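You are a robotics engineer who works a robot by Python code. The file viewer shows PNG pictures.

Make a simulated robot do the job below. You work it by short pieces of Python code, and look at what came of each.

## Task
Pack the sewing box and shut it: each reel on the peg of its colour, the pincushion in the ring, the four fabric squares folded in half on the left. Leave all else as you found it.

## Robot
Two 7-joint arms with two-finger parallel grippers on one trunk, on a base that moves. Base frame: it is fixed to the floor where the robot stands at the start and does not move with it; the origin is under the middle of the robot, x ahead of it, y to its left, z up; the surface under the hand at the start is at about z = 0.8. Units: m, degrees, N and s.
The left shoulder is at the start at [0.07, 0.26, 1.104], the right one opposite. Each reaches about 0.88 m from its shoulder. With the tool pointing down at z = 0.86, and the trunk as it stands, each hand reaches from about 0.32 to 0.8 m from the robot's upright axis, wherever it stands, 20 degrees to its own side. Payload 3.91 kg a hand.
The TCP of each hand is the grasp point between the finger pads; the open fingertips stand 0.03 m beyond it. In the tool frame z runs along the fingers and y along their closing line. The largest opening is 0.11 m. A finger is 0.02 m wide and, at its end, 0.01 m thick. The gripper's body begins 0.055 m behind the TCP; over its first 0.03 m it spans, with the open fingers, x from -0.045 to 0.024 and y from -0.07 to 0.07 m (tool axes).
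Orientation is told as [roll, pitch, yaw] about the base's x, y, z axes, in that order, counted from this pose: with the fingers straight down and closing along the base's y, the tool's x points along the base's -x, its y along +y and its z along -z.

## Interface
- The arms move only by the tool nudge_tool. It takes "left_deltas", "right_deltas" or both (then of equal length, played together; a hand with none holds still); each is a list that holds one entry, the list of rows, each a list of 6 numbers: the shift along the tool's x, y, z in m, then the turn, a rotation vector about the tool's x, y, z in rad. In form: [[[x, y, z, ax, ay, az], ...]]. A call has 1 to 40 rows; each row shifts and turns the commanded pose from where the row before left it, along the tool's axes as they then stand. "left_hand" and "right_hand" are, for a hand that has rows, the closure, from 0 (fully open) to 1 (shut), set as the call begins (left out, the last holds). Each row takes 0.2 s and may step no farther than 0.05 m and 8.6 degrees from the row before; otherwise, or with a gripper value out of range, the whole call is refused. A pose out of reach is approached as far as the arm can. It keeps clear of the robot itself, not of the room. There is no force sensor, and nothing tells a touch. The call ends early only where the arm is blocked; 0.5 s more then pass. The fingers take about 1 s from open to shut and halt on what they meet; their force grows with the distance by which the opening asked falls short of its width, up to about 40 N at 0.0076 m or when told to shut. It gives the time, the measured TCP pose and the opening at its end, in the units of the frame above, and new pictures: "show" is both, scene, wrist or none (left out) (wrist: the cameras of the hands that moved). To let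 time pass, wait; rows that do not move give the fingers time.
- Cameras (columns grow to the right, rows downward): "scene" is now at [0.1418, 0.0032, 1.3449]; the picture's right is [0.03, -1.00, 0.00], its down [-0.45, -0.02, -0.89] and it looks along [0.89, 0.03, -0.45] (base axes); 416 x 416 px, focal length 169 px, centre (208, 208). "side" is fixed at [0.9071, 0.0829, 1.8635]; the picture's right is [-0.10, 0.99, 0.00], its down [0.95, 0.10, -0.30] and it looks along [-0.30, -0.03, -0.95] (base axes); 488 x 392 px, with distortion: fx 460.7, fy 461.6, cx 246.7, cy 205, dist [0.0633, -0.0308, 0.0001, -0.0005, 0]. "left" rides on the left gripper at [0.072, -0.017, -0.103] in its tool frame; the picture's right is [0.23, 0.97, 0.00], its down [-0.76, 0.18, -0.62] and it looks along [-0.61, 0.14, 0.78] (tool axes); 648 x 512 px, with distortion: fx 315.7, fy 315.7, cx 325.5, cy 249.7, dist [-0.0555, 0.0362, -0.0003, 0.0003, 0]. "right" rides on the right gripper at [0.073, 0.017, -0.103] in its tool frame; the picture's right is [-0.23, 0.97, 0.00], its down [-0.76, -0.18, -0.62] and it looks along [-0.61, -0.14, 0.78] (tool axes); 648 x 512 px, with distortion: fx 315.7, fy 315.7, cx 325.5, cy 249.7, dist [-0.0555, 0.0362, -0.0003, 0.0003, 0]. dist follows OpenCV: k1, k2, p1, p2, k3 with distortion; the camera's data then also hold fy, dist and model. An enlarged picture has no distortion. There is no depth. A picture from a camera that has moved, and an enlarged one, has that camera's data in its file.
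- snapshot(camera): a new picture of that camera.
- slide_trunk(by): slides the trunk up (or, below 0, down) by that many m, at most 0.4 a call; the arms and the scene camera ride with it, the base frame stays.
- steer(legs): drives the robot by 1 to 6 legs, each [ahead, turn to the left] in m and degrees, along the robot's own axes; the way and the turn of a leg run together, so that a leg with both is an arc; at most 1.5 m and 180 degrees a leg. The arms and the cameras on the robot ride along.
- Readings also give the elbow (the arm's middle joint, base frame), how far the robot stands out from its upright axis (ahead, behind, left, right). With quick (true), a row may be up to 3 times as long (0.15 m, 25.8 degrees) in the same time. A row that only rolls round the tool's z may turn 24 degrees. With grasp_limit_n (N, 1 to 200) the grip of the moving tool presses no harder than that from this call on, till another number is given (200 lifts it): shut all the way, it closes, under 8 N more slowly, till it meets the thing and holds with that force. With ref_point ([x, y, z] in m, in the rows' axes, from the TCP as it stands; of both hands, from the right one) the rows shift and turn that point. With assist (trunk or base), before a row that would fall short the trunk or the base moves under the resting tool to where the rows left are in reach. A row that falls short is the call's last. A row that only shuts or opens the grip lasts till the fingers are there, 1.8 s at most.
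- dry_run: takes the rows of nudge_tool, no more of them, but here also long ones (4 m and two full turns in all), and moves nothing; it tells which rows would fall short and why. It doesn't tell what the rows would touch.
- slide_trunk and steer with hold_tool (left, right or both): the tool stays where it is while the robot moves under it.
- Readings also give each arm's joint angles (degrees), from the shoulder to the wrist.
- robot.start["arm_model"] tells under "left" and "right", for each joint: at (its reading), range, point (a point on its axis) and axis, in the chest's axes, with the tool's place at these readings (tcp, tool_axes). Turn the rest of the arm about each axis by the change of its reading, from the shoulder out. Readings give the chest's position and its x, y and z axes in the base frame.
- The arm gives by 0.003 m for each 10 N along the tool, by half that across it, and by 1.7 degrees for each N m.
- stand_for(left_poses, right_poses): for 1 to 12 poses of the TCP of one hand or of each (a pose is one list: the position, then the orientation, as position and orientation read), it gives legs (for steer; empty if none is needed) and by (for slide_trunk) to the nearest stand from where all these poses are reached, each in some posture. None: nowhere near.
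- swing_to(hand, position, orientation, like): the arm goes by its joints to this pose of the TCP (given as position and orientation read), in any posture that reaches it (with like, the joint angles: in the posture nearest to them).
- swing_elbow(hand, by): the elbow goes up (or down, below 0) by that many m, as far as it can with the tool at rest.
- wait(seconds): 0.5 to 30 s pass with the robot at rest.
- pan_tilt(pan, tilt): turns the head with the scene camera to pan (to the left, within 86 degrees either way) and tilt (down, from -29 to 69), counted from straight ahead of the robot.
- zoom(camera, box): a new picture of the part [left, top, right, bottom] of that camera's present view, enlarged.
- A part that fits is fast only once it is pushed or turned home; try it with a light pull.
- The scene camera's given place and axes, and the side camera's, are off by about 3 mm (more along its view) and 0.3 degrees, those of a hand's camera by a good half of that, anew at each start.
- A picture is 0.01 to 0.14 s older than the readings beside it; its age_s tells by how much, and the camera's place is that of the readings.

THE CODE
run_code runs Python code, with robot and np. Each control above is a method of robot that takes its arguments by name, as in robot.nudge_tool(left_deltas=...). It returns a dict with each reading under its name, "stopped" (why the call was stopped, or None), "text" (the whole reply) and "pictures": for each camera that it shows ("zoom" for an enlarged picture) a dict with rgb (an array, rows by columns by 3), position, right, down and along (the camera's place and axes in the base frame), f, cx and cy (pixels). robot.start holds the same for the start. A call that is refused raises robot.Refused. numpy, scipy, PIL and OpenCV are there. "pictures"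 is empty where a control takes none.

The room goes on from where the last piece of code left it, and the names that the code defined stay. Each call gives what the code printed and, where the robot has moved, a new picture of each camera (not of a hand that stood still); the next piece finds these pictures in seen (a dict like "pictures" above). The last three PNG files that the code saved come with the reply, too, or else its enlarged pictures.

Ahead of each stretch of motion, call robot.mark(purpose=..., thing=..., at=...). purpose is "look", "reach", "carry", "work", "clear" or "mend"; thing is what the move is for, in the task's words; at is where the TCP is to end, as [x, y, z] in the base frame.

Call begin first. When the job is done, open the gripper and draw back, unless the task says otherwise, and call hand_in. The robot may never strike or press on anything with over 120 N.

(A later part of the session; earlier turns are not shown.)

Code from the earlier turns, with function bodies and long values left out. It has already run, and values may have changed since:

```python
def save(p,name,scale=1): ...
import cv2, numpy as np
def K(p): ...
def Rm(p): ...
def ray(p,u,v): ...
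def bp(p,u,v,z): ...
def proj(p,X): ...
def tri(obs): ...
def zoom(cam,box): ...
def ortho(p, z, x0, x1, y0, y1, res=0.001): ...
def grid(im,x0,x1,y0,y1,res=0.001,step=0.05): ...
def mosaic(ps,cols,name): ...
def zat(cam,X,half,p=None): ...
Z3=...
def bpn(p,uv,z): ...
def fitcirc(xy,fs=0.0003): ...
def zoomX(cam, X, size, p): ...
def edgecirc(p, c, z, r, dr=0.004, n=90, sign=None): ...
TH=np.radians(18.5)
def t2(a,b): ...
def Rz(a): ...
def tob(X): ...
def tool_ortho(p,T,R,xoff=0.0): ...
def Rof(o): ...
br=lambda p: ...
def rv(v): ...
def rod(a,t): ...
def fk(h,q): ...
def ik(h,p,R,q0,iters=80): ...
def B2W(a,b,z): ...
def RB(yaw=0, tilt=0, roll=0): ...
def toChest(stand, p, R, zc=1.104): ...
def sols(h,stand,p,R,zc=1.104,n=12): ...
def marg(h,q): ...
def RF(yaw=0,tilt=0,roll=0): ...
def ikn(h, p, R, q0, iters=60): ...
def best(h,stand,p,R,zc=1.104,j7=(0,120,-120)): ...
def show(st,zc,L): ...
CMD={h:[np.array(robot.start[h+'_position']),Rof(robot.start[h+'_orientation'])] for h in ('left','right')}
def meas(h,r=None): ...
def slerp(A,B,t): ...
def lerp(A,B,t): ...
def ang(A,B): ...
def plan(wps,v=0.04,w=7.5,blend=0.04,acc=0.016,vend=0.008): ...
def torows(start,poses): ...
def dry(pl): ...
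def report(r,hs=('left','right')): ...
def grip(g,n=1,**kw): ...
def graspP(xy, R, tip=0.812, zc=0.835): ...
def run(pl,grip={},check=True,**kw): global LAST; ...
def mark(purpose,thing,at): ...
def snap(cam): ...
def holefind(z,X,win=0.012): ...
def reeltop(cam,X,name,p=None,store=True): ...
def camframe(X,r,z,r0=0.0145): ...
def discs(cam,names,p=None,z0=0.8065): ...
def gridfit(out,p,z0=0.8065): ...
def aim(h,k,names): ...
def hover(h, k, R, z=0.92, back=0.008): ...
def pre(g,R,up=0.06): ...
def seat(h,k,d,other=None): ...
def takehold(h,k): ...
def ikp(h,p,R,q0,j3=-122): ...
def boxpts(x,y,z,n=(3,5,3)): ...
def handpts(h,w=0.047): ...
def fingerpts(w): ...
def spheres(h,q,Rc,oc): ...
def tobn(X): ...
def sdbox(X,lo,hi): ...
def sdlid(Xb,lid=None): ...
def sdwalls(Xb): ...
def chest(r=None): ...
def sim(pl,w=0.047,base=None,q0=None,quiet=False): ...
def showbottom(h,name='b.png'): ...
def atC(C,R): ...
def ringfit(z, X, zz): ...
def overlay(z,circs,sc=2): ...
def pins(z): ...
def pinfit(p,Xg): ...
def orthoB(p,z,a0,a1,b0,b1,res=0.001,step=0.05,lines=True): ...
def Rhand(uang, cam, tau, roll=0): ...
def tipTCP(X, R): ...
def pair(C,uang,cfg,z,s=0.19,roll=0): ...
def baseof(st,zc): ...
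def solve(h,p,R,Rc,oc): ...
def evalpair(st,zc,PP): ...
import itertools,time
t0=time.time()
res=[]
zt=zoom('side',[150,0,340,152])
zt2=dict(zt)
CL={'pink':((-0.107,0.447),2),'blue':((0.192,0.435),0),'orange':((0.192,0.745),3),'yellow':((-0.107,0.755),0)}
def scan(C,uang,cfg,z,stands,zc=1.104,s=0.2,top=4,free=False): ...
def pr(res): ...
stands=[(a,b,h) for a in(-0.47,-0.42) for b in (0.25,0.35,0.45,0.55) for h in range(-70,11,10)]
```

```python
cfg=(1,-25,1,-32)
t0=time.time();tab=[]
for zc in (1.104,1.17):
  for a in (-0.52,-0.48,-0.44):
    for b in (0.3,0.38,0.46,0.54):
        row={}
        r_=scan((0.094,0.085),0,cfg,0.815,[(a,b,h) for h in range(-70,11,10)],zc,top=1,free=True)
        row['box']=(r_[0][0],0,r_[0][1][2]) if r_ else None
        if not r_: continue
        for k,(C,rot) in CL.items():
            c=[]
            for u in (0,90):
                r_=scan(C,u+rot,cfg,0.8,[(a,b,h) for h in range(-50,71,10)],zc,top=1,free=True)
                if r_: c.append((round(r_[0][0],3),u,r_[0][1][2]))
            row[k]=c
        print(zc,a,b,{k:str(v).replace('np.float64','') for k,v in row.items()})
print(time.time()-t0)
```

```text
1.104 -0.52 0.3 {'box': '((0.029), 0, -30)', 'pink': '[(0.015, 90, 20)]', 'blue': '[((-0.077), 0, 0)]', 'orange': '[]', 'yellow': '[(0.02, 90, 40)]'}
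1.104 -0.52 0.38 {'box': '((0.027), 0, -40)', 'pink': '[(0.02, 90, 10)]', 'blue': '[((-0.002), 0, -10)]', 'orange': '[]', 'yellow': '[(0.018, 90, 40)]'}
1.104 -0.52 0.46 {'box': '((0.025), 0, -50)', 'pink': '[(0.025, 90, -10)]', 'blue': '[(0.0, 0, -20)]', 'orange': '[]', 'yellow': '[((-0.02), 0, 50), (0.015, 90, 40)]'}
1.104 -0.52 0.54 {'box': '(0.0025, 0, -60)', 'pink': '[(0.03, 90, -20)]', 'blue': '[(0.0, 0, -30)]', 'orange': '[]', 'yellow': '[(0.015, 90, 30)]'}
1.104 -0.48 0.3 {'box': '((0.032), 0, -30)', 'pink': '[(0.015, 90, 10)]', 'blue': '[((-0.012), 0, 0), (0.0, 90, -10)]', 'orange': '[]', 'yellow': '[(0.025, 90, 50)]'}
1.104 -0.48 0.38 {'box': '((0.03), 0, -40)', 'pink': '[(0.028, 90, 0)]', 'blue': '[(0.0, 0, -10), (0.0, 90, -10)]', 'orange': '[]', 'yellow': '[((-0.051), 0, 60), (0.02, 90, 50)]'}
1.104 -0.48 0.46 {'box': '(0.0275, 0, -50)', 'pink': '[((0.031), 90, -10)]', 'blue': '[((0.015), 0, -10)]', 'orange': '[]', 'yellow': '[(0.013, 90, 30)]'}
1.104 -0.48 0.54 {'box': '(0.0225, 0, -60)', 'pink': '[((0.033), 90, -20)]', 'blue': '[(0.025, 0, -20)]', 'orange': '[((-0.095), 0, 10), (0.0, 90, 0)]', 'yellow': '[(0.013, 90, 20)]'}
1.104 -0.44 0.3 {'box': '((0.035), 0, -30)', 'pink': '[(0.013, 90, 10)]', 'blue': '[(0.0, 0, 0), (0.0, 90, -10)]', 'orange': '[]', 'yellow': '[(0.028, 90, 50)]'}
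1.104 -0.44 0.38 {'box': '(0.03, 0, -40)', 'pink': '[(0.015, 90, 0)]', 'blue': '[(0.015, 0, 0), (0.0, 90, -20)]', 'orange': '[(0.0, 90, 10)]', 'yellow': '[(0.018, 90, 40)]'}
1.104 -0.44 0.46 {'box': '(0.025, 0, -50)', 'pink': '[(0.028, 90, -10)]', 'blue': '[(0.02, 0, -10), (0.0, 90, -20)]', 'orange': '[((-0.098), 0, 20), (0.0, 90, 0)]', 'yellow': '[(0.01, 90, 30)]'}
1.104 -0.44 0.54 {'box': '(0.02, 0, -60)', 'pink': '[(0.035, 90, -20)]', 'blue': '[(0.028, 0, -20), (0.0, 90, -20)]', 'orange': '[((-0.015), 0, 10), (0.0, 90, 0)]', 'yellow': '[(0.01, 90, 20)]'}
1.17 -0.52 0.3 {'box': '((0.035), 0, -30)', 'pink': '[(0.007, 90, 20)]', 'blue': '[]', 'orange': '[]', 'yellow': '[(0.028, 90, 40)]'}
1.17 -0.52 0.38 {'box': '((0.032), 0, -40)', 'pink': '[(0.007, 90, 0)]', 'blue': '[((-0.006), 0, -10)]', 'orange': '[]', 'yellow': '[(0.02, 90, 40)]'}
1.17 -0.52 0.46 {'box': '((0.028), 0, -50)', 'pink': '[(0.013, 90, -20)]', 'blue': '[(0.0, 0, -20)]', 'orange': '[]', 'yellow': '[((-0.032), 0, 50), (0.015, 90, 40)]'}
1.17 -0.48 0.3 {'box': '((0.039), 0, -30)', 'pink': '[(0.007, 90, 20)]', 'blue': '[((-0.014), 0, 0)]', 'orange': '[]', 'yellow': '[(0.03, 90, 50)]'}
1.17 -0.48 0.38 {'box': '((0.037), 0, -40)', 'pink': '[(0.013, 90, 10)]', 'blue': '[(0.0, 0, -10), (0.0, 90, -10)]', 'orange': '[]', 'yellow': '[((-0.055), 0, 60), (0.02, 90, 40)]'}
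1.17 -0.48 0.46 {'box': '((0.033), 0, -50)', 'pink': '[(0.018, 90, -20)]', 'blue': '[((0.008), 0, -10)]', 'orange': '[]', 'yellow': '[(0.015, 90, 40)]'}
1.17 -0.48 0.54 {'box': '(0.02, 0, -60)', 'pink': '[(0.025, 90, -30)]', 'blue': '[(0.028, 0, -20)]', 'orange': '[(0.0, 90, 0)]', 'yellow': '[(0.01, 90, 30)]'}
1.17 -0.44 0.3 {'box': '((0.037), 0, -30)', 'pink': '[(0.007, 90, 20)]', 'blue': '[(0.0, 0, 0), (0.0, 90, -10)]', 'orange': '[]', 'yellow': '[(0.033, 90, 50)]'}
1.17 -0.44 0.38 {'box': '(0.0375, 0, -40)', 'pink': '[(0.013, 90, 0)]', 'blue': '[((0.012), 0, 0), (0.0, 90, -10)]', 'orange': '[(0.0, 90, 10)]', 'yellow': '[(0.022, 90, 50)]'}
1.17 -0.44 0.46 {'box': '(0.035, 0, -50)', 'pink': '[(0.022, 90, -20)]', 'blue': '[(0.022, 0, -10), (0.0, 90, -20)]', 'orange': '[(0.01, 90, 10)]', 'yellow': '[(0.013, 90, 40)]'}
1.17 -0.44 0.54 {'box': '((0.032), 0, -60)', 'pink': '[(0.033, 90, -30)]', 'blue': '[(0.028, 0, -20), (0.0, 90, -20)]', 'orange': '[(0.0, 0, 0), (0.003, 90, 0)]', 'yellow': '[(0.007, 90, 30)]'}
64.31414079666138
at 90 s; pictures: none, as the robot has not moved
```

```python
t0=time.time()
for zc in (1.14,):
  for a,b in [(-0.46,0.5),(-0.42,0.48),(-0.42,0.56),(-0.38,0.5),(-0.38,0.58)]:
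    r_=scan((0.094,0.085),0,cfg,0.815,[(a,b,h) for h in range(-75,-19,5)],zc,top=1,free=True)
    print(zc,a,b,'box',r_[0][0] if r_ else None,r_[0][1][2] if r_ else None)
    for k,(C,rot) in CL.items():
        c=[]
        for u,cf in ((0,cfg),(90,cfg),(90,(1,-10,1,-25)),(90,(1,5,1,-20))):
            r_=scan(C,u+rot,cf,0.8,[(a,b,h) for h in range(-50,71,10)],zc,top=1,free=True)
            if r_: o=r_[0][2];c.append((u,cf[1],r_[0][1][2],o['ml'],o['mr'],float(o['arms']),float(o['lid'])))
        print('    ',k,c)
print(time.time()-t0)
```

```text
1.14 -0.46 0.5 box 0.03 -55
     pink [(90, -25, -20, 14, 25, 0.035, 0.279), (90, -10, -10, 15, 16, 0.073, 0.28), (90, 5, -10, 7, 16, 0.094, 0.281)]
     blue [(0, -25, -10, 14, 15, 0.014, 0.126), (90, -10, -10, 7, 25, 0.07, -0.005), (90, 5, -10, 24, 21, 0.094, 0.004)]
     orange [(90, -25, 0, 0, 2, 0.031, 0.226), (90, -10, 10, 8, 20, 0.04, 0.216), (90, 5, 10, 14, 16, 0.089, 0.238)]
     yellow [(90, -25, 30, 4, 7, 0.026, 0.175), (90, -10, 20, 14, 18, 0.068, 0.217), (90, 5, 20, 25, 21, 0.094, 0.24)]
1.14 -0.42 0.48 box 0.028 -45
     pink [(90, -25, -10, 10, 10, 0.035, 0.27), (90, -10, -10, 6, 9, 0.073, 0.271), (90, 5, 0, 7, 0, 0.095, 0.226)]
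     blue [(0, -25, -10, 21, 11, 0.036, 0.126), (90, -25, -20, 0, 14, 0.026, -0.003), (90, -10, -10, 11, 25, 0.068, -0.005), (90, 5, -10, 25, 25, 0.095, 0.004)]
     orange [(0, -25, 20, 11, 0, -0.065, 0.34), (90, -25, 0, 0, 9, 0.03, 0.207), (90, -10, 10, 10, 21, 0.073, 0.17), (90, 5, 10, 19, 17, 0.094, 0.187)]
     yellow [(90, -25, 30, 3, 6, 0.026, 0.201), (90, -10, 20, 12, 17, 0.068, 0.225), (90, 5, 20, 20, 16, 0.094, 0.249)]
1.14 -0.42 0.56 box 0.025 -65
     pink [(90, -25, -30, 12, 25, 0.04, 0.279), (90, -10, -20, 11, 18, 0.073, 0.28), (90, 5, -10, 9, 8, 0.095, 0.279)]
     blue [(0, -25, -20, 23, 14, 0.036, 0.126), (90, -25, -20, 0, 17, 0.026, -0.003), (90, -10, -20, 11, 15, 0.068, -0.005), (90, 5, -10, 25, 25, 0.095, 0.004)]
     orange [(0, -25, 10, 22, 0, 0.005, 0.345), (90, -25, -10, 0, 3, 0.027, 0.219), (90, -10, 0, 11, 17, 0.071, 0.212), (90, 5, 10, 22, 25, 0.094, 0.173)]
     yellow [(90, -25, 20, 3, 2, 0.026, 0.172), (90, -10, 10, 6, 13, 0.068, 0.215), (90, 5, 20, 16, 7, 0.094, 0.241)]
1.14 -0.38 0.5 box 0.025 -50
     pink [(90, -25, -20, 8, 11, 0.041, 0.263), (90, -10, -10, 5, 2, 0.073, 0.258)]
     blue [(0, -25, -10, 20, 11, 0.039, 0.127), (90, -25, -30, 0, 1, 0.025, -0.003), (90, -10, -20, 13, 22, 0.067, -0.005), (90, 5, -10, 25, 25, 0.095, 0.004)]
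     orange [(0, -25, 20, 18, 0, -0.011, 0.33), (90, -25, -10, 0, 0, 0.027, 0.209), (90, -10, 10, 12, 25, 0.072, 0.124), (90, 5, 10, 23, 23, 0.094, 0.139)]
     yellow [(90, -25, 20, 0, 8, 0.026, 0.209), (90, -10, 20, 8, 11, 0.067, 0.245), (90, 5, 20, 11, 11, 0.094, 0.268)]
1.14 -0.38 0.58 box 0.02 -65
     pink [(90, -25, -30, 6, 22, 0.042, 0.272), (90, -10, -20, 8, 11, 0.073, 0.28), (90, 5, -10, 8, 1, 0.094, 0.273)]
     blue [(0, -25, -20, 21, 17, 0.037, 0.127), (90, -25, -30, 0, 8, 0.025, -0.003), (90, -10, -20, 13, 25, 0.067, -0.005), (90, 5, -20, 25, 25, 0.095, 0.004)]
     orange [(0, -25, 10, 24, 0, 0.037, 0.335), (90, -25, -10, 0, 13, 0.026, 0.203), (90, -10, 0, 12, 23, 0.069, 0.166), (90, 5, 10, 25, 25, 0.094, 0.133)]
     yellow [(90, -25, 10, 1, 3, 0.03, 0.175), (90, 5, 20, 7, 0, 0.094, 0.32)]
31.720690488815308
at 90 s; pictures: none, as the robot has not moved
```

```python
mark('look','way to the fabric squares',CMD['right'][0])
r=robot.pan_tilt(pan=80,tilt=45);LAST=r
ph=r['pictures']['scene'];save(ph,'a.png',2.2)
print(ph['position'],ph['along'])
save(orthoB(ph,0.801,-0.4,0.5,0.3,1.3),'b.png')
```

```text
[0.1959 0.0802 1.3168] [ 0.1237  0.6953 -0.708 ]
at 92 s; pictures: scene, side, a.png, b.png
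```

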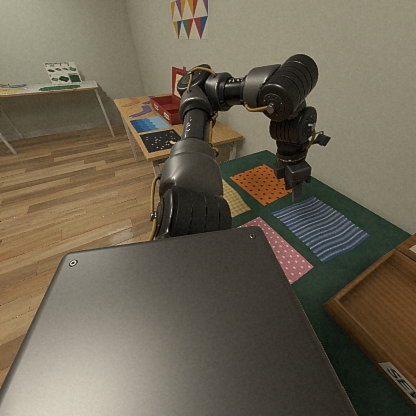

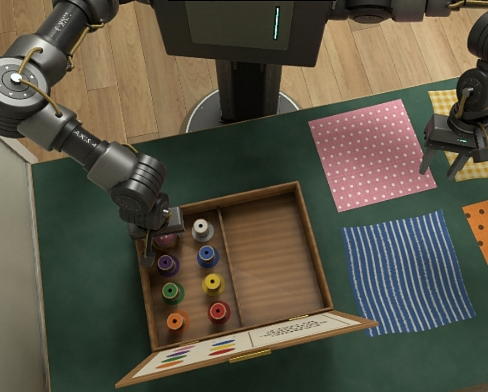

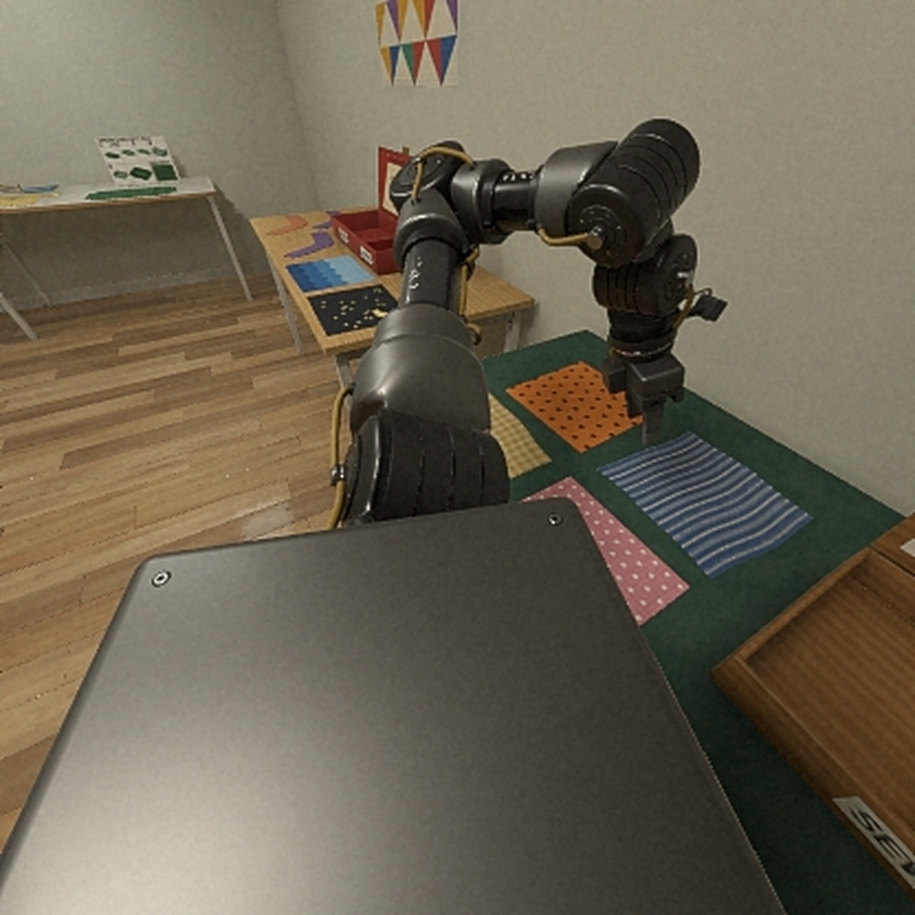

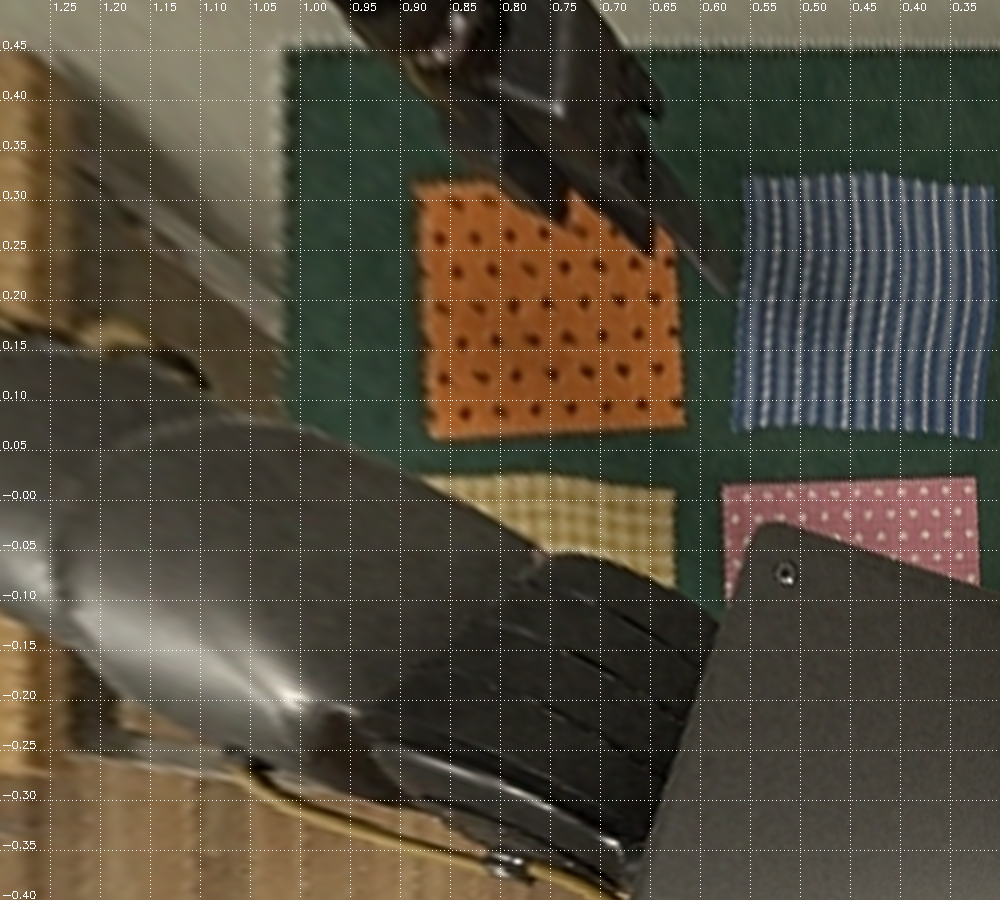

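```python
ST=(-0.445,0.49);ZC=1.15;S=0.19
cfgP=(1,-12,1,-26);cfgB=(1,-25,1,-28)
def showpair(name,hd,PP,st=None):
    o=evalpair((*(st or ST),hd),ZC,PP);print(name,hd,None if o is None else {k:(v.astype(int).tolist() if hasattr(v,'shape') and v.shape else float(v)) for k,v in o.items()})
for hd in(-15,-10,-5):
    for z in (0.8,0.9,0.95): showpair('pink %.2f'%z,hd,pair((-0.107,0.447),92,cfgP,z,S))
for hd in(-45,-50,-55):
    for C,z in (((0.098,0.085),0.82),((0.098,0.2),0.9),((0.098,0.32),0.95)): showpair('box %s %.2f'%(C,z),hd,pair(C,0,cfgB,z,S))
```

```text
pink 0.80 -15 {'ql': [103, 0, -122, 134, -64, -1, 145], 'ml': 10.0, 'qr': [98, 21, -122, 125, -36, -5, -101], 'mr': 19.0, 'arms': 0.062, 'lid': 0.281, 'wall': 0.023, 'score': 0.025}
pink 0.90 -15 {'ql': [126, 1, -122, 140, -50, 13, 146], 'ml': 4.0, 'qr': [115, 21, -122, 130, -32, 5, -91], 'mr': 14.0, 'arms': 0.063, 'lid': 0.292, 'wall': 0.107, 'score': 0.01}
pink 0.95 -15 {'ql': [137, 2, -122, 140, -45, 22, 144], 'ml': 4.0, 'qr': [124, 22, -122, 131, -30, 13, -87], 'mr': 13.0, 'arms': 0.062, 'lid': 0.3, 'wall': 0.155, 'score': 0.01}
pink 0.80 -10 {'ql': [105, -4, -122, 130, -63, 1, 139], 'ml': 14.0, 'qr': [97, 27, -122, 129, -37, -9, -100], 'mr': 15.0, 'arms': 0.061, 'lid': 0.276, 'wall': 0.023, 'score': 0.033}
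pink 0.90 -10 {'ql': [127, -4, -122, 135, -49, 15, 141], 'ml': 9.0, 'qr': [115, 27, -122, 135, -35, 2, -89], 'mr': 9.0, 'arms': 0.061, 'lid': 0.292, 'wall': 0.107, 'score': 0.022}
pink 0.95 -10 {'ql': [138, -2, -122, 135, -43, 24, 140], 'ml': 9.0, 'qr': [124, 28, -122, 136, -32, 10, -84], 'mr': 8.0, 'arms': 0.061, 'lid': 0.299, 'wall': 0.155, 'score': 0.02}
pink 0.80 -5 {'ql': [106, -8, -122, 125, -62, 3, 134], 'ml': 15.0, 'qr': [97, 33, -122, 134, -38, -13, -98], 'mr': 10.0, 'arms': 0.059, 'lid': 0.271, 'wall': 0.023, 'score': 0.025}
pink 0.90 -5 {'ql': [128, -8, -122, 131, -47, 17, 136], 'ml': 13.0, 'qr': [115, 33, -122, 140, -37, -1, -86], 'mr': 4.0, 'arms': 0.06, 'lid': 0.292, 'wall': 0.107, 'score': 0.01}
pink 0.95 -5 {'ql': [139, -6, -122, 131, -41, 25, 135], 'ml': 13.0, 'qr': [125, 34, -122, 141, -35, 7, -82], 'mr': 3.0, 'arms': 0.06, 'lid': 0.3, 'wall': 0.155, 'score': 0.007}
box (0.098, 0.085) 0.82 -45 {'ql': [90, -9, -122, 28, -72, 3, -4], 'ml': 12.0, 'qr': [100, 4, -122, 90, -38, -8, -49], 'mr': 25.0, 'arms': 0.013, 'lid': 0.026, 'wall': 0.029, 'score': 0.013}
box (0.098, 0.2) 0.90 -45 {'ql': [109, 14, -122, 82, -75, -2, 21], 'ml': 9.0, 'qr': [116, -8, -122, 100, -38, -6, -26], 'mr': 15.0, 'arms': 0.021, 'lid': 0.038, 'wall': 0.101, 'score': 0.021}
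box (0.098, 0.32) 0.95 -45 {'ql': [119, 31, -122, 108, -79, -3, 28], 'ml': 5.0, 'qr': [131, -23, -118, 101, -35, 1, -6], 'mr': 0.0, 'arms': 0.02, 'lid': 0.085, 'wall': 0.151, 'score': 0.0}
box (0.098, 0.085) 0.82 -50 {'ql': [94, 3, -122, 47, -72, -1, 7], 'ml': 12.0, 'qr': [100, -2, -122, 84, -37, -4, -52], 'mr': 21.0, 'arms': 0.018, 'lid': 0.026, 'wall': 0.029, 'score': 0.018}
box (0.098, 0.2) 0.90 -50 {'ql': [110, 22, -122, 89, -77, -4, 24], 'ml': 7.0, 'qr': [116, -14, -122, 95, -36, -2, -28], 'mr': 9.0, 'arms': 0.021, 'lid': 0.037, 'wall': 0.101, 'score': 0.018}
box (0.098, 0.32) 0.95 -50 {'ql': [121, 39, -122, 114, -83, -5, 30], 'ml': 1.0, 'qr': [120, -23, -105, 95, -51, -2, -18], 'mr': 0.0, 'arms': 0.019, 'lid': 0.085, 'wall': 0.151, 'score': 0.0}
box (0.098, 0.085) 0.82 -55 {'ql': [96, 12, -122, 59, -72, -4, 14], 'ml': 12.0, 'qr': [99, -9, -122, 77, -36, 0, -54], 'mr': 14.0, 'arms': 0.023, 'lid': 0.026, 'wall': 0.029, 'score': 0.023}
box (0.098, 0.2) 0.90 -55 {'ql': [111, 30, -122, 95, -79, -6, 28], 'ml': 5.0, 'qr': [117, -19, -122, 90, -34, 1, -30], 'mr': 4.0, 'arms': 0.02, 'lid': 0.038, 'wall': 0.101, 'score': 0.01}
box (0.098, 0.32) 0.95 -55 None
at 92 s; pictures: none, as the robot has not moved
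```

```python
def flat(r):
    Rc,oc=chest(r);return Rz(np.arctan2(Rc[1,0],Rc[0,0])),oc
def ride(r):
    """carry the commanded poses along with a move of base or trunk"""
    global LAST
    R1,o1=flat(LAST);R2,o2=flat(r);LAST=r
    for h in CMD: CMD[h]=[R2@R1.T@(CMD[h][0]-o1)+o2,R2@R1.T@CMD[h][1]]
    report(r);print('stand',tob(o2),np.degrees(np.arctan2(R2[1,0],R2[0,0])-TH))
    if r['stopped']: print(r['text']);raise RuntimeError('stopped')
def stand():
    R2,o2=flat(LAST);return (*tob(o2)[:2],np.degrees(np.arctan2(R2[1,0],R2[0,0])-TH))
def prebase(PP,st):
    """poses now that become PP once the robot stands at st"""
    R1,o1=flat(LAST);R2,o2=baseof(st,o1[2]);return {h:(R1@R2.T@(PP[h][0]-o2)+o1,R1@R2.T@PP[h][1]) for h in PP}
ST=(-0.443,0.478)
mark('clear','pincushion',CMD['right'][0]+[0,0,0.046])
ride(robot.slide_trunk(by=0.046))
r=robot.pan_tilt(pan=0,tilt=48);LAST=r
PPk=pair((-0.107,0.447),92,cfgP,0.89,S);T=prebase(PPk,(*ST,-9))
p,R=CMD['right'];upR=(p+[0,0,0.04],R);L0=tuple(CMD['left'])
midL=lerp(L0,T['left'],0.55);midL=(midL[0]+[0.03,0,0.0],midL[1])
pl=plan({'right':[upR,lerp(upR,T['right'],0.55),T['right']],'left':[lerp(L0,T['left'],0.1),midL,T['left']]},v=[0.03,0.045,0.045],w=8.2,blend=[0.015,0.06,0.02])
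s_,q_=sim(pl,w=0.062);dry(pl);print([tob(T[h][0]) for h in T])
```

```text
left box [0.0201 0.5004 1.0448] err mm [-0.3  0.2 -2.8] deg 0.10 w 0.0451 q [154.2, 75.0, -127.8, 138.9, -83.8, 12.0, -35.1] elb [-0.15  0.75  1.25]
right box [-0.0078 -0.0887  0.8955] err mm [-0.5  0.6 -1.6] deg 0.28 w 0.0623 q [107.8, 14.4, -119.1, 95.3, -63.9, 14.8, -25.4] elb [-0.18 -0.24  1.25]
t 93.0 base [0.1327, 0.0006, 0.2] chest z 1.151 stopped None
stand [-0.4791  0.2119  1.151 ] -18.494270422067792
14 rows {'left lid': (0.26, 6), 'left body-wall': (0.11, 13), 'left finger-wall': (0.051, 11), 'left body z': (0.966, 13), 'left margin': (-1.0, 2), 'right lid': (0.169, 0), 'right body-wall': (0.104, 0), 'right finger-wall': (0.021, 0), 'right body z': (0.951, 13), 'right margin': (8.145, 13), 'arms': (0.061, 13)} {'left': array([ 125.,   -3., -122.,  136.,  -51.,   13.,  140.]), 'right': array([ 113.,   26., -122.,  136.,  -35.,   -1.,  -87.])}
dry {'right': 14, 'left': 14} left hand would fall short: row 3, 4, 5, 6, 7, 8, 9, 10, 11, 12, 13, 14 (row 3: joint 3, 4 at its end (1 is at the shoulder); short by 0.026 m and 8.0 degrees; another posture of the arm reaches the last pose; with assist the robot looks for a place from which the rows are in reach)
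[array([-0.1416,  0.2138,  0.9214]), array([-0.1673,  0.0186,  0.9213])]
at 95 s; pictures: scene, right, left, side
```

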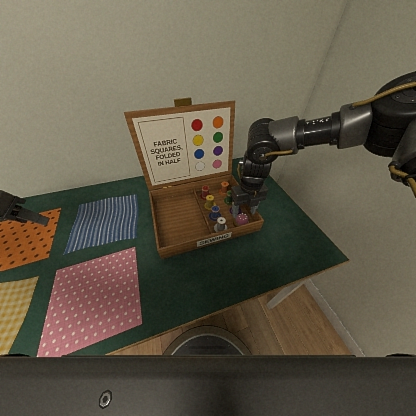

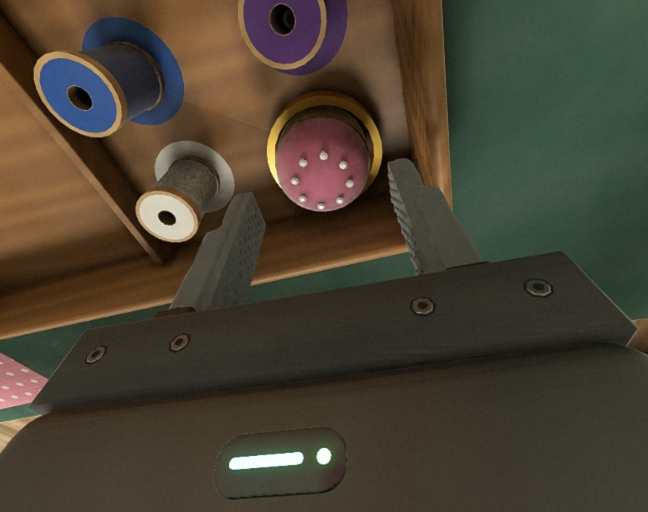

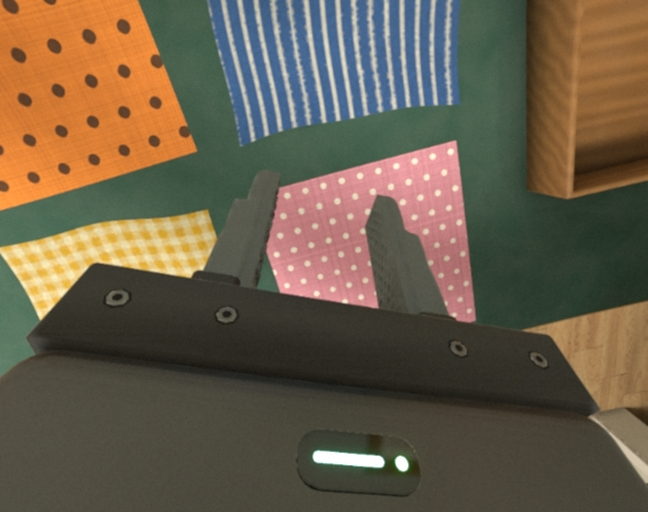

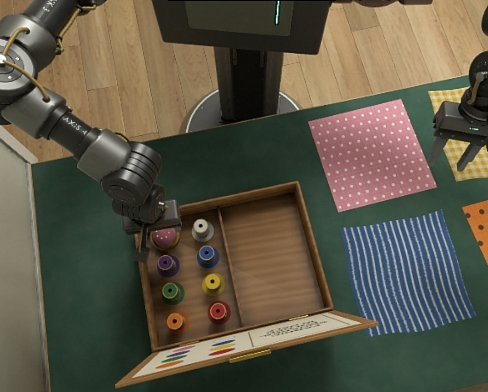

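```python
for h in CMD: CMD[h][0][2]-=0.0018
def ride(r):
    global LAST
    R1,o1=flat(LAST);R2,o2=flat(r);LAST=r;o2=o2.copy();o2[2]=o1[2]
    for h in CMD: CMD[h]=[R2@R1.T@(CMD[h][0]-o1)+o2,R2@R1.T@CMD[h][1]]
    report(r);print('stand',stand())
    if r['stopped']: print(r['text']);raise RuntimeError('stopped')
p,R=CMD['right'];upR=(p+[0,0,0.04],R);L0=tuple(CMD['left'])
L1=(B2W(0.04,0.43,1.03),slerp(L0[1],T['left'][1],0.12));midL=(B2W(0.0,0.25,0.97),slerp(L0[1],T['left'][1],0.58))
pl=plan({'right':[upR,lerp(upR,T['right'],0.6),T['right']],'left':[L1,midL,T['left']]},v=[0.04,0.045,0.045],w=8.2,blend=[0.03,0.08,0.02])
s_,q_=sim(pl,w=0.062);r_=dry(pl)
assert s_['arms'][0]>0.04 and s_['right finger-wall'][0]>0.01
mark('reach','pink fabric square',PPk['right'][0])
run(pl,{'left':0.036,'right':0.036})
```

```text
15 rows {'left lid': (0.214, 6), 'left body-wall': (0.11, 14), 'left finger-wall': (0.045, 12), 'left body z': (0.966, 14), 'left margin': (0.629, 0), 'right lid': (0.168, 0), 'right body-wall': (0.098, 0), 'right finger-wall': (0.016, 0), 'right body z': (0.951, 14), 'right margin': (8.149, 14), 'arms': (0.061, 14)} {'left': array([ 125.,   -3., -122.,  136.,  -51.,   13.,  140.]), 'right': array([ 113.,   26., -122.,  136.,  -35.,   -1.,  -87.])}
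dry {'right': 15, 'left': 15} every row is in reach
Traceback (most recent call last):
  File "code58", line 14, in <module>
    run(pl,{'left':0.036,'right':0.036})
    ~~~^^^^^^^^^^^^^^^^^^^^^^^^^^^^^^^^^
  File "code13", line 9, in run
    r=robot.nudge_tool(**a,**kw);LAST=r
Refused: row 5 steps farther than a row can; nothing moved
at 95 s; pictures: scene, side
```

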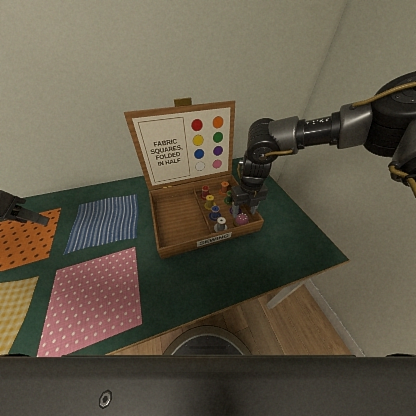

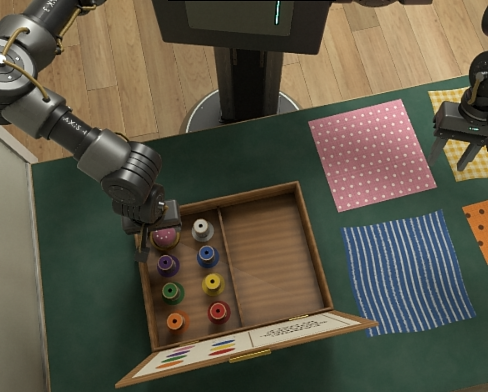

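```python
pl=plan({'right':[upR,lerp(upR,T['right'],0.6),T['right']],'left':[L1,midL,T['left']]},v=[0.04,0.045,0.045],blend=[0.03,0.08,0.02])
run(pl,{'left':0.036,'right':0.036})
a0,b0,h0=stand();dirn=np.degrees(np.arctan2(ST[1]-b0,ST[0]-a0));dist_=float(np.hypot(ST[1]-b0,ST[0]-a0))
legs=[[0,float(dirn-h0)],[dist_,0],[0,float(-9-dirn)]];print(legs)
ride(robot.steer(legs=legs))
```

```text
right box [-0.1674  0.0189  0.922 ] err mm [-0.2  0.3  0.7] deg 0.22 w 0.0363 q [107.1, 28.9, -111.3, 136.1, -44.7, -0.3, -86.2] elb [-0.23 -0.31  1.24]
left box [-0.1422  0.2131  0.9213] err mm [-0.4 -0.8 -0.1] deg 0.13 w 0.0361 q [118.8, 0.1, -114.4, 136.3, -60.7, 13.6, 141.0] elb [-0.02  0.3   1.32]
t 98.6 base [0.1327, 0.0006, 0.2] chest z 1.1492 stopped None
[[0, 100.74298697501229], [0.2690534004751022, 0], [0, -91.2487165529445]]
left box [-0.1116  0.5586  0.921 ] err mm [ 0.  -0.5 -0.4] deg 0.20 w 0.0361 q [118.7, 0.2, -114.3, 136.3, -60.8, 13.5, 140.9] elb [-0.01  0.67  1.32]
right box [-0.0963  0.3626  0.9214] err mm [-0.5 -0.3  0.1] deg 0.22 w 0.0363 q [106.9, 29.0, -111.3, 136.2, -44.8, -0.4, -86.2] elb [-0.09  0.03  1.24]
t 108.7 base [0.081, 0.2718, 12.1] chest z 1.1492 stopped None
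stand (np.float64(-0.44118706073067565), np.float64(0.4860057072132251), np.float64(-6.406843620851332))
at 109 s; pictures: scene, right, left, side
```

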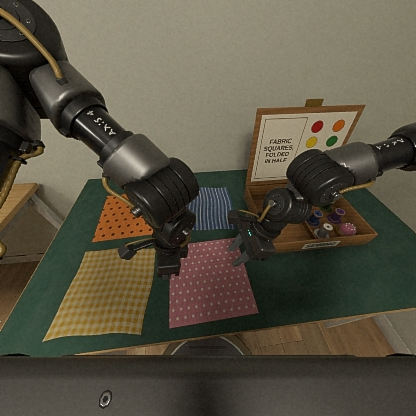

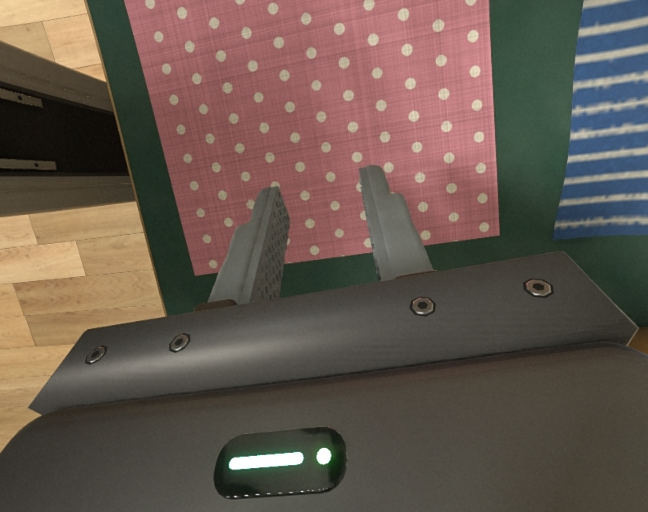

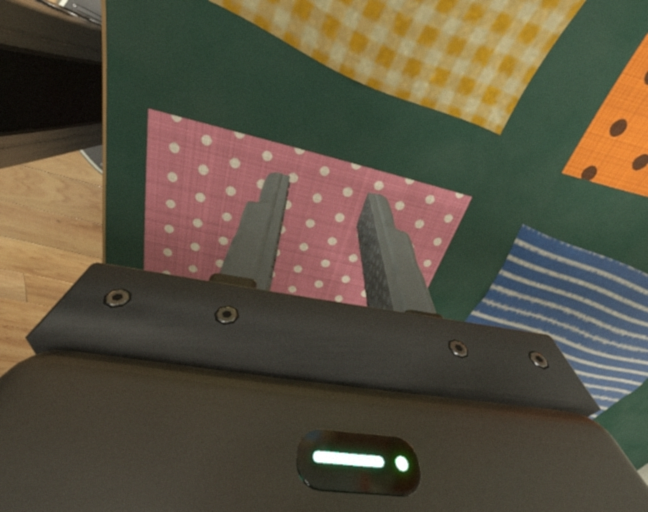

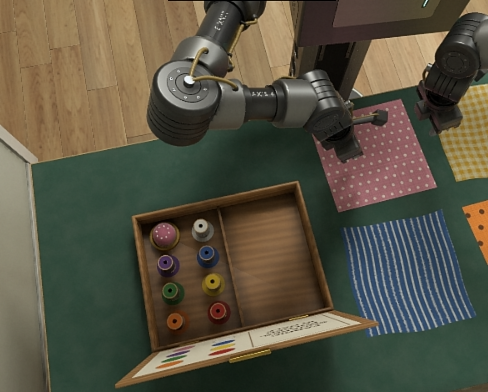

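```python
def clothmask(rgb):
    g=cv2.GaussianBlur(rgb,(0,0),1.2).astype(int);R_,G_,B_=g[...,0],g[...,1],g[...,2]
    table=(G_>R_+4)&(G_>=B_-2)&(G_<125)
    return ~table
CZ=[]
def corner(cam,ab,dirab,p=None,z=0.801,size=0.05):
    p=p or snap(cam);X=B2W(*ab,z);zz=zoomX(cam,X,size,p);m=clothmask(zz['rgb']).astype(np.uint8)
    m=cv2.morphologyEx(m,cv2.MORPH_OPEN,np.ones((3,3),np.uint8))
    v,u=np.nonzero(m);Pb=tobn(bpn(zz,np.c_[u,v],z))[:,:2];k=np.linalg.norm(Pb-ab,axis=1)<0.018
    sc=np.where(k,Pb@np.array(dirab),-9);i=np.argsort(sc)[-3:];c=Pb[i].mean(0)
    im=zz['rgb'].copy();uu,vv=u[i].mean(),v[i].mean();cv2.circle(im,(int(uu),int(vv)),7,(255,0,255),1)
    pad=np.pad(im,((100,100),(100,100),(0,0)));CZ.append(pad[int(vv):int(vv)+200,int(uu):int(uu)+200])
    return c
CZ.clear();pL=snap('left');pR=snap('right')
fl=corner('left',(0.013,0.575),(1,1),pL);nl=corner('left',(-0.237,0.566),(-1,1),pL)
fr=corner('right',(0.021,0.326),(1,-1),pR);nr=corner('right',(-0.228,0.317),(-1,-1),pR)
print(fl,nl,np.linalg.norm(fl-nl),fr,nr,np.linalg.norm(fr-nr),np.linalg.norm(fl-fr),np.linalg.norm(nl-nr))
ps=snap('side')
print('side',corner('side',(0.016,0.576),(1,1),ps),corner('side',(0.024,0.327),(1,-1),ps),corner('side',(-0.234,0.567),(-1,1),ps))
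mosaic(CZ,4,'a.png')
save(orthoB(snap('scene'),0.801,-0.3,0.4,0.2,1.0),'b.png')
```

```text
[0.0123 0.5734] [-0.2342  0.5651] 0.24659770017243074 [0.0191 0.3278] [-0.2182  0.302 ] 0.2387122270066598 0.24573621415096686 0.263578920523462
side [0.0165 0.5769] [0.0256 0.3267] [-0.2319  0.568 ]
at 109 s; pictures: a.png, b.png
```

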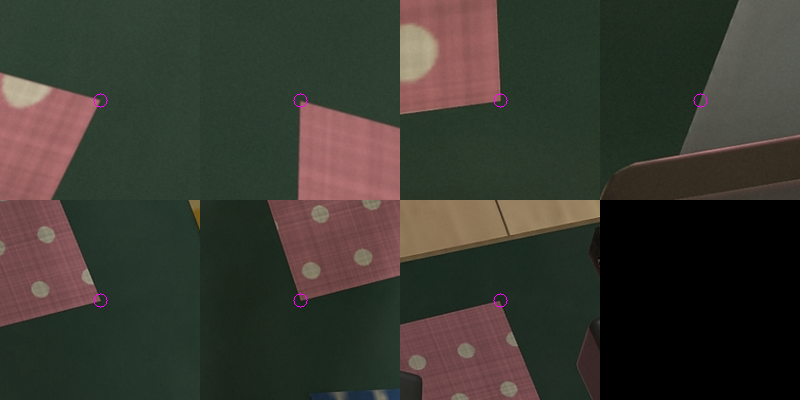

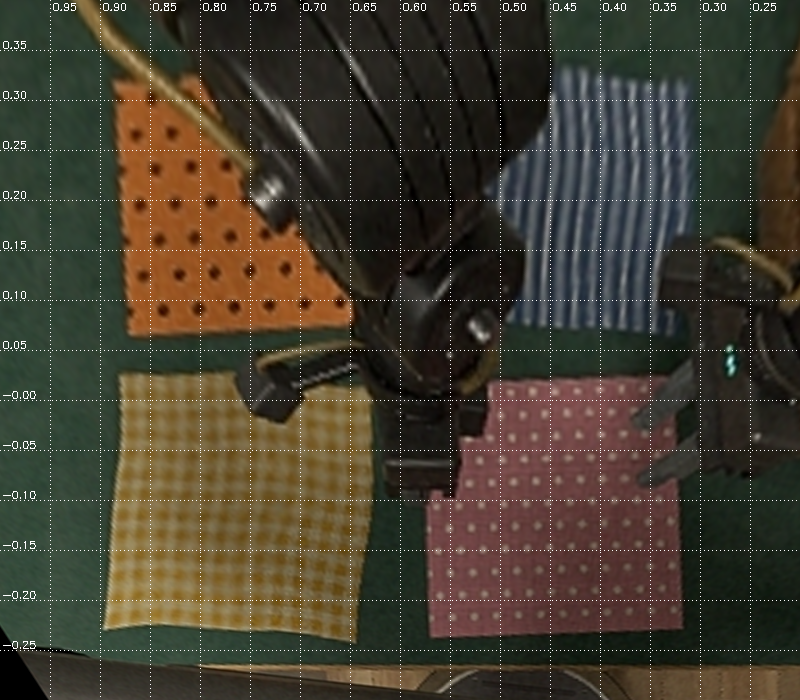

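```python
zz=zoomX('right',B2W(-0.228,0.318,0.801),0.05,pR);g=cv2.GaussianBlur(zz['rgb'],(0,0),1.2).astype(int)
v,u=np.nonzero(g[...,0]>g[...,1]+25);Pb=tobn(bpn(zz,np.c_[u,v],0.801))[:,:2];k=np.linalg.norm(Pb-[-0.228,0.318],axis=1)<0.018
nr=Pb[k][np.argsort(Pb[k]@[-1,-1])[-3:]].mean(0);print(nr,np.linalg.norm(fr-nr))
def grasps(mL,mR,cfg,z,inL=0.027,inR=0.033):
    mL=np.array(mL);mR=np.array(mR);u=(mL-mR)/np.linalg.norm(mL-mR);ua=np.degrees(np.arctan2(u[1],u[0]))
    a=mL-u*inL;b=mR+u*inR;s=np.linalg.norm(a-b)
    return pair((a+b)/2,ua,cfg,z,s),(a+b)/2,ua,s
mL=(fl+nl)/2+[0,0.002];mR=(fr+nr)/2+[0.0013,-0.001]
G,Cc,ua,s_=grasps(mL,mR,cfgP,0.799);print(mL,mR,Cc,ua,s_)
G1={h:(G[h][0]+[0,0,0.02],G[h][1]) for h in G}
pl=plan({h:[G1[h],G[h]] for h in G},v=[0.03,0.007],blend=0.006,vend=0.003)
sim(pl,w=0.036)
run(pl)
def tipz(h):
    P,R=meas(h);return (P+0.03*R[:,2])[2]-0.01*abs(R[2,0])
print(tipz('left'),tipz('right'))
```

```text
[-0.2291  0.3191] 0.24831696648577492
[-0.111   0.5712] [-0.1037  0.3225] [-0.1074  0.4498] 91.67747419175207 0.18887893716052834
6 rows {'left lid': (0.371, 5), 'left body-wall': (0.221, 5), 'left finger-wall': (0.275, 5), 'left body z': (0.875, 5), 'left margin': (8.859, 0), 'right lid': (0.272, 5), 'right body-wall': (0.026, 5), 'right finger-wall': (0.069, 5), 'right body z': (0.86, 5), 'right margin': (7.971, 0), 'arms': (0.059, 5)} {'left': array([ 105.,   -6., -122.,  128.,  -62.,    1.,  136.]), 'right': array([  97.,   30., -122.,  133.,  -38.,  -13.,  -97.])}
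left box [-0.1103  0.5375  0.8321] err mm [-0.1 -0.6  1.7] deg 0.02 w 0.0361 q [105.5, -6.4, -121.9, 128.1, -62.2, 1.7, 136.2] elb [0.01 0.63 1.23]
right box [-0.1048  0.3419  0.8323] err mm [-0.4 -0.5  2. ] deg 0.30 w 0.0363 q [93.9, 31.6, -117.0, 133.4, -42.5, -12.9, -96.3] elb [-0.09  0.01  1.16]
t 110.2 base [0.081, 0.2718, 12.1] chest z 1.1495 stopped None
0.8006764550698081 0.800938125864211
at 110 s; pictures: scene, right, left, side, 405_zoom.png
```

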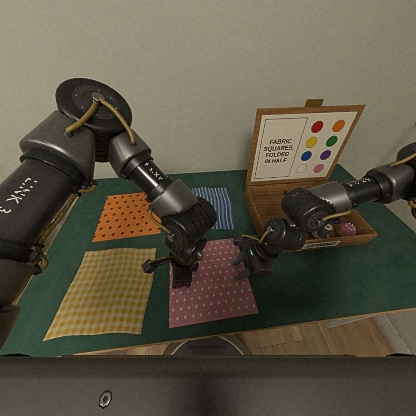

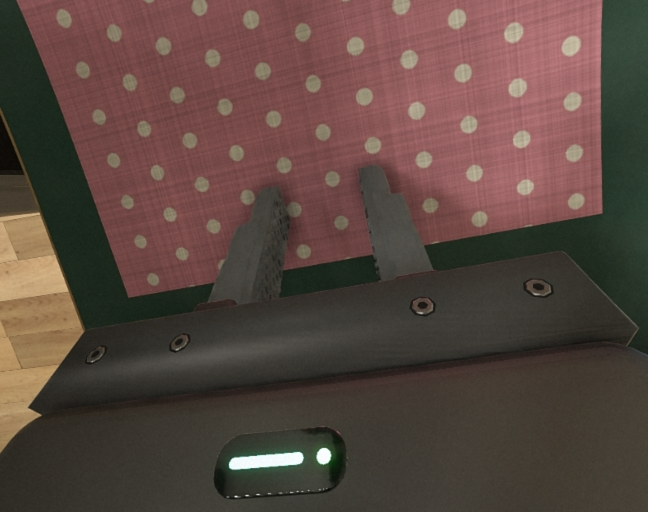

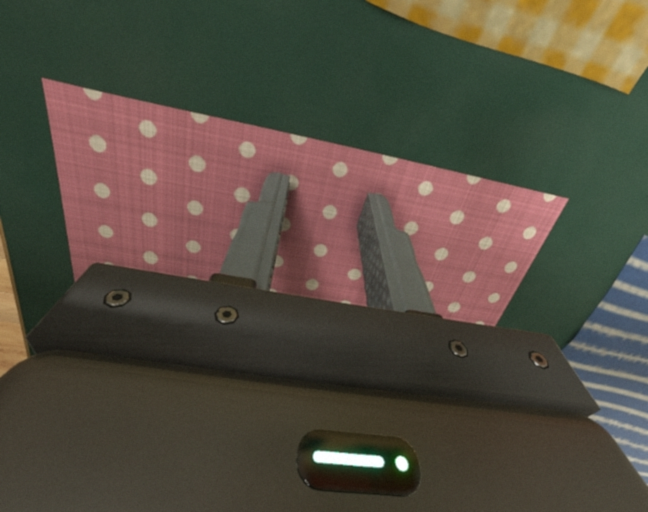

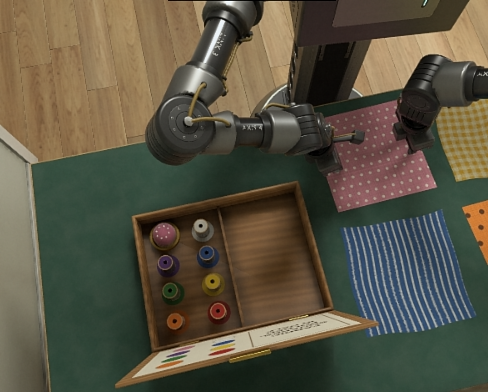

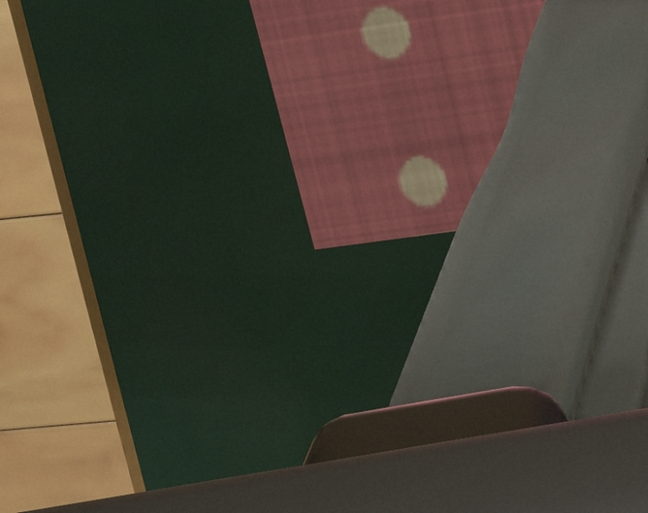

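```python
mark('work','pink fabric square',G['right'][0])
grip({'left':0,'right':0},grasp_limit_n=35)
print(tipz('left'),tipz('right'))
def looks(name='a.png',C=None,size=0.35):
    C=C if C is not None else (CMD['left'][0]+CMD['right'][0])/2-[0,0,0.05]
    ims=[zoomX('scene',C,size,snap('scene')),zoomX('side',C,size,snap('side'))]
    ims=[cv2.resize(np.clip(i['rgb']*1.35,0,255).astype(np.uint8),None,fx=1.6,fy=1.6,interpolation=cv2.INTER_CUBIC) for i in ims]
    mosaic(ims,2,name)
looks()
```

```text
left box [-0.1102  0.5373  0.8321] err mm [ 0.  -0.7  1.7] deg 0.25 w 0.0016 q [105.5, -6.5, -121.8, 128.2, -62.3, 1.5, 136.3] elb [0.01 0.63 1.23]
right box [-0.1046  0.3422  0.8323] err mm [-0.3 -0.2  2. ] deg 0.19 w 0.0016 q [93.8, 31.8, -116.9, 133.3, -42.5, -12.7, -96.4] elb [-0.09  0.01  1.16]
t 111.9 base [0.081, 0.2718, 12.1] chest z 1.1493 stopped None
0.8006828674353281 0.8009525082113723
at 112 s; pictures: scene, right, left, side, a.png
```

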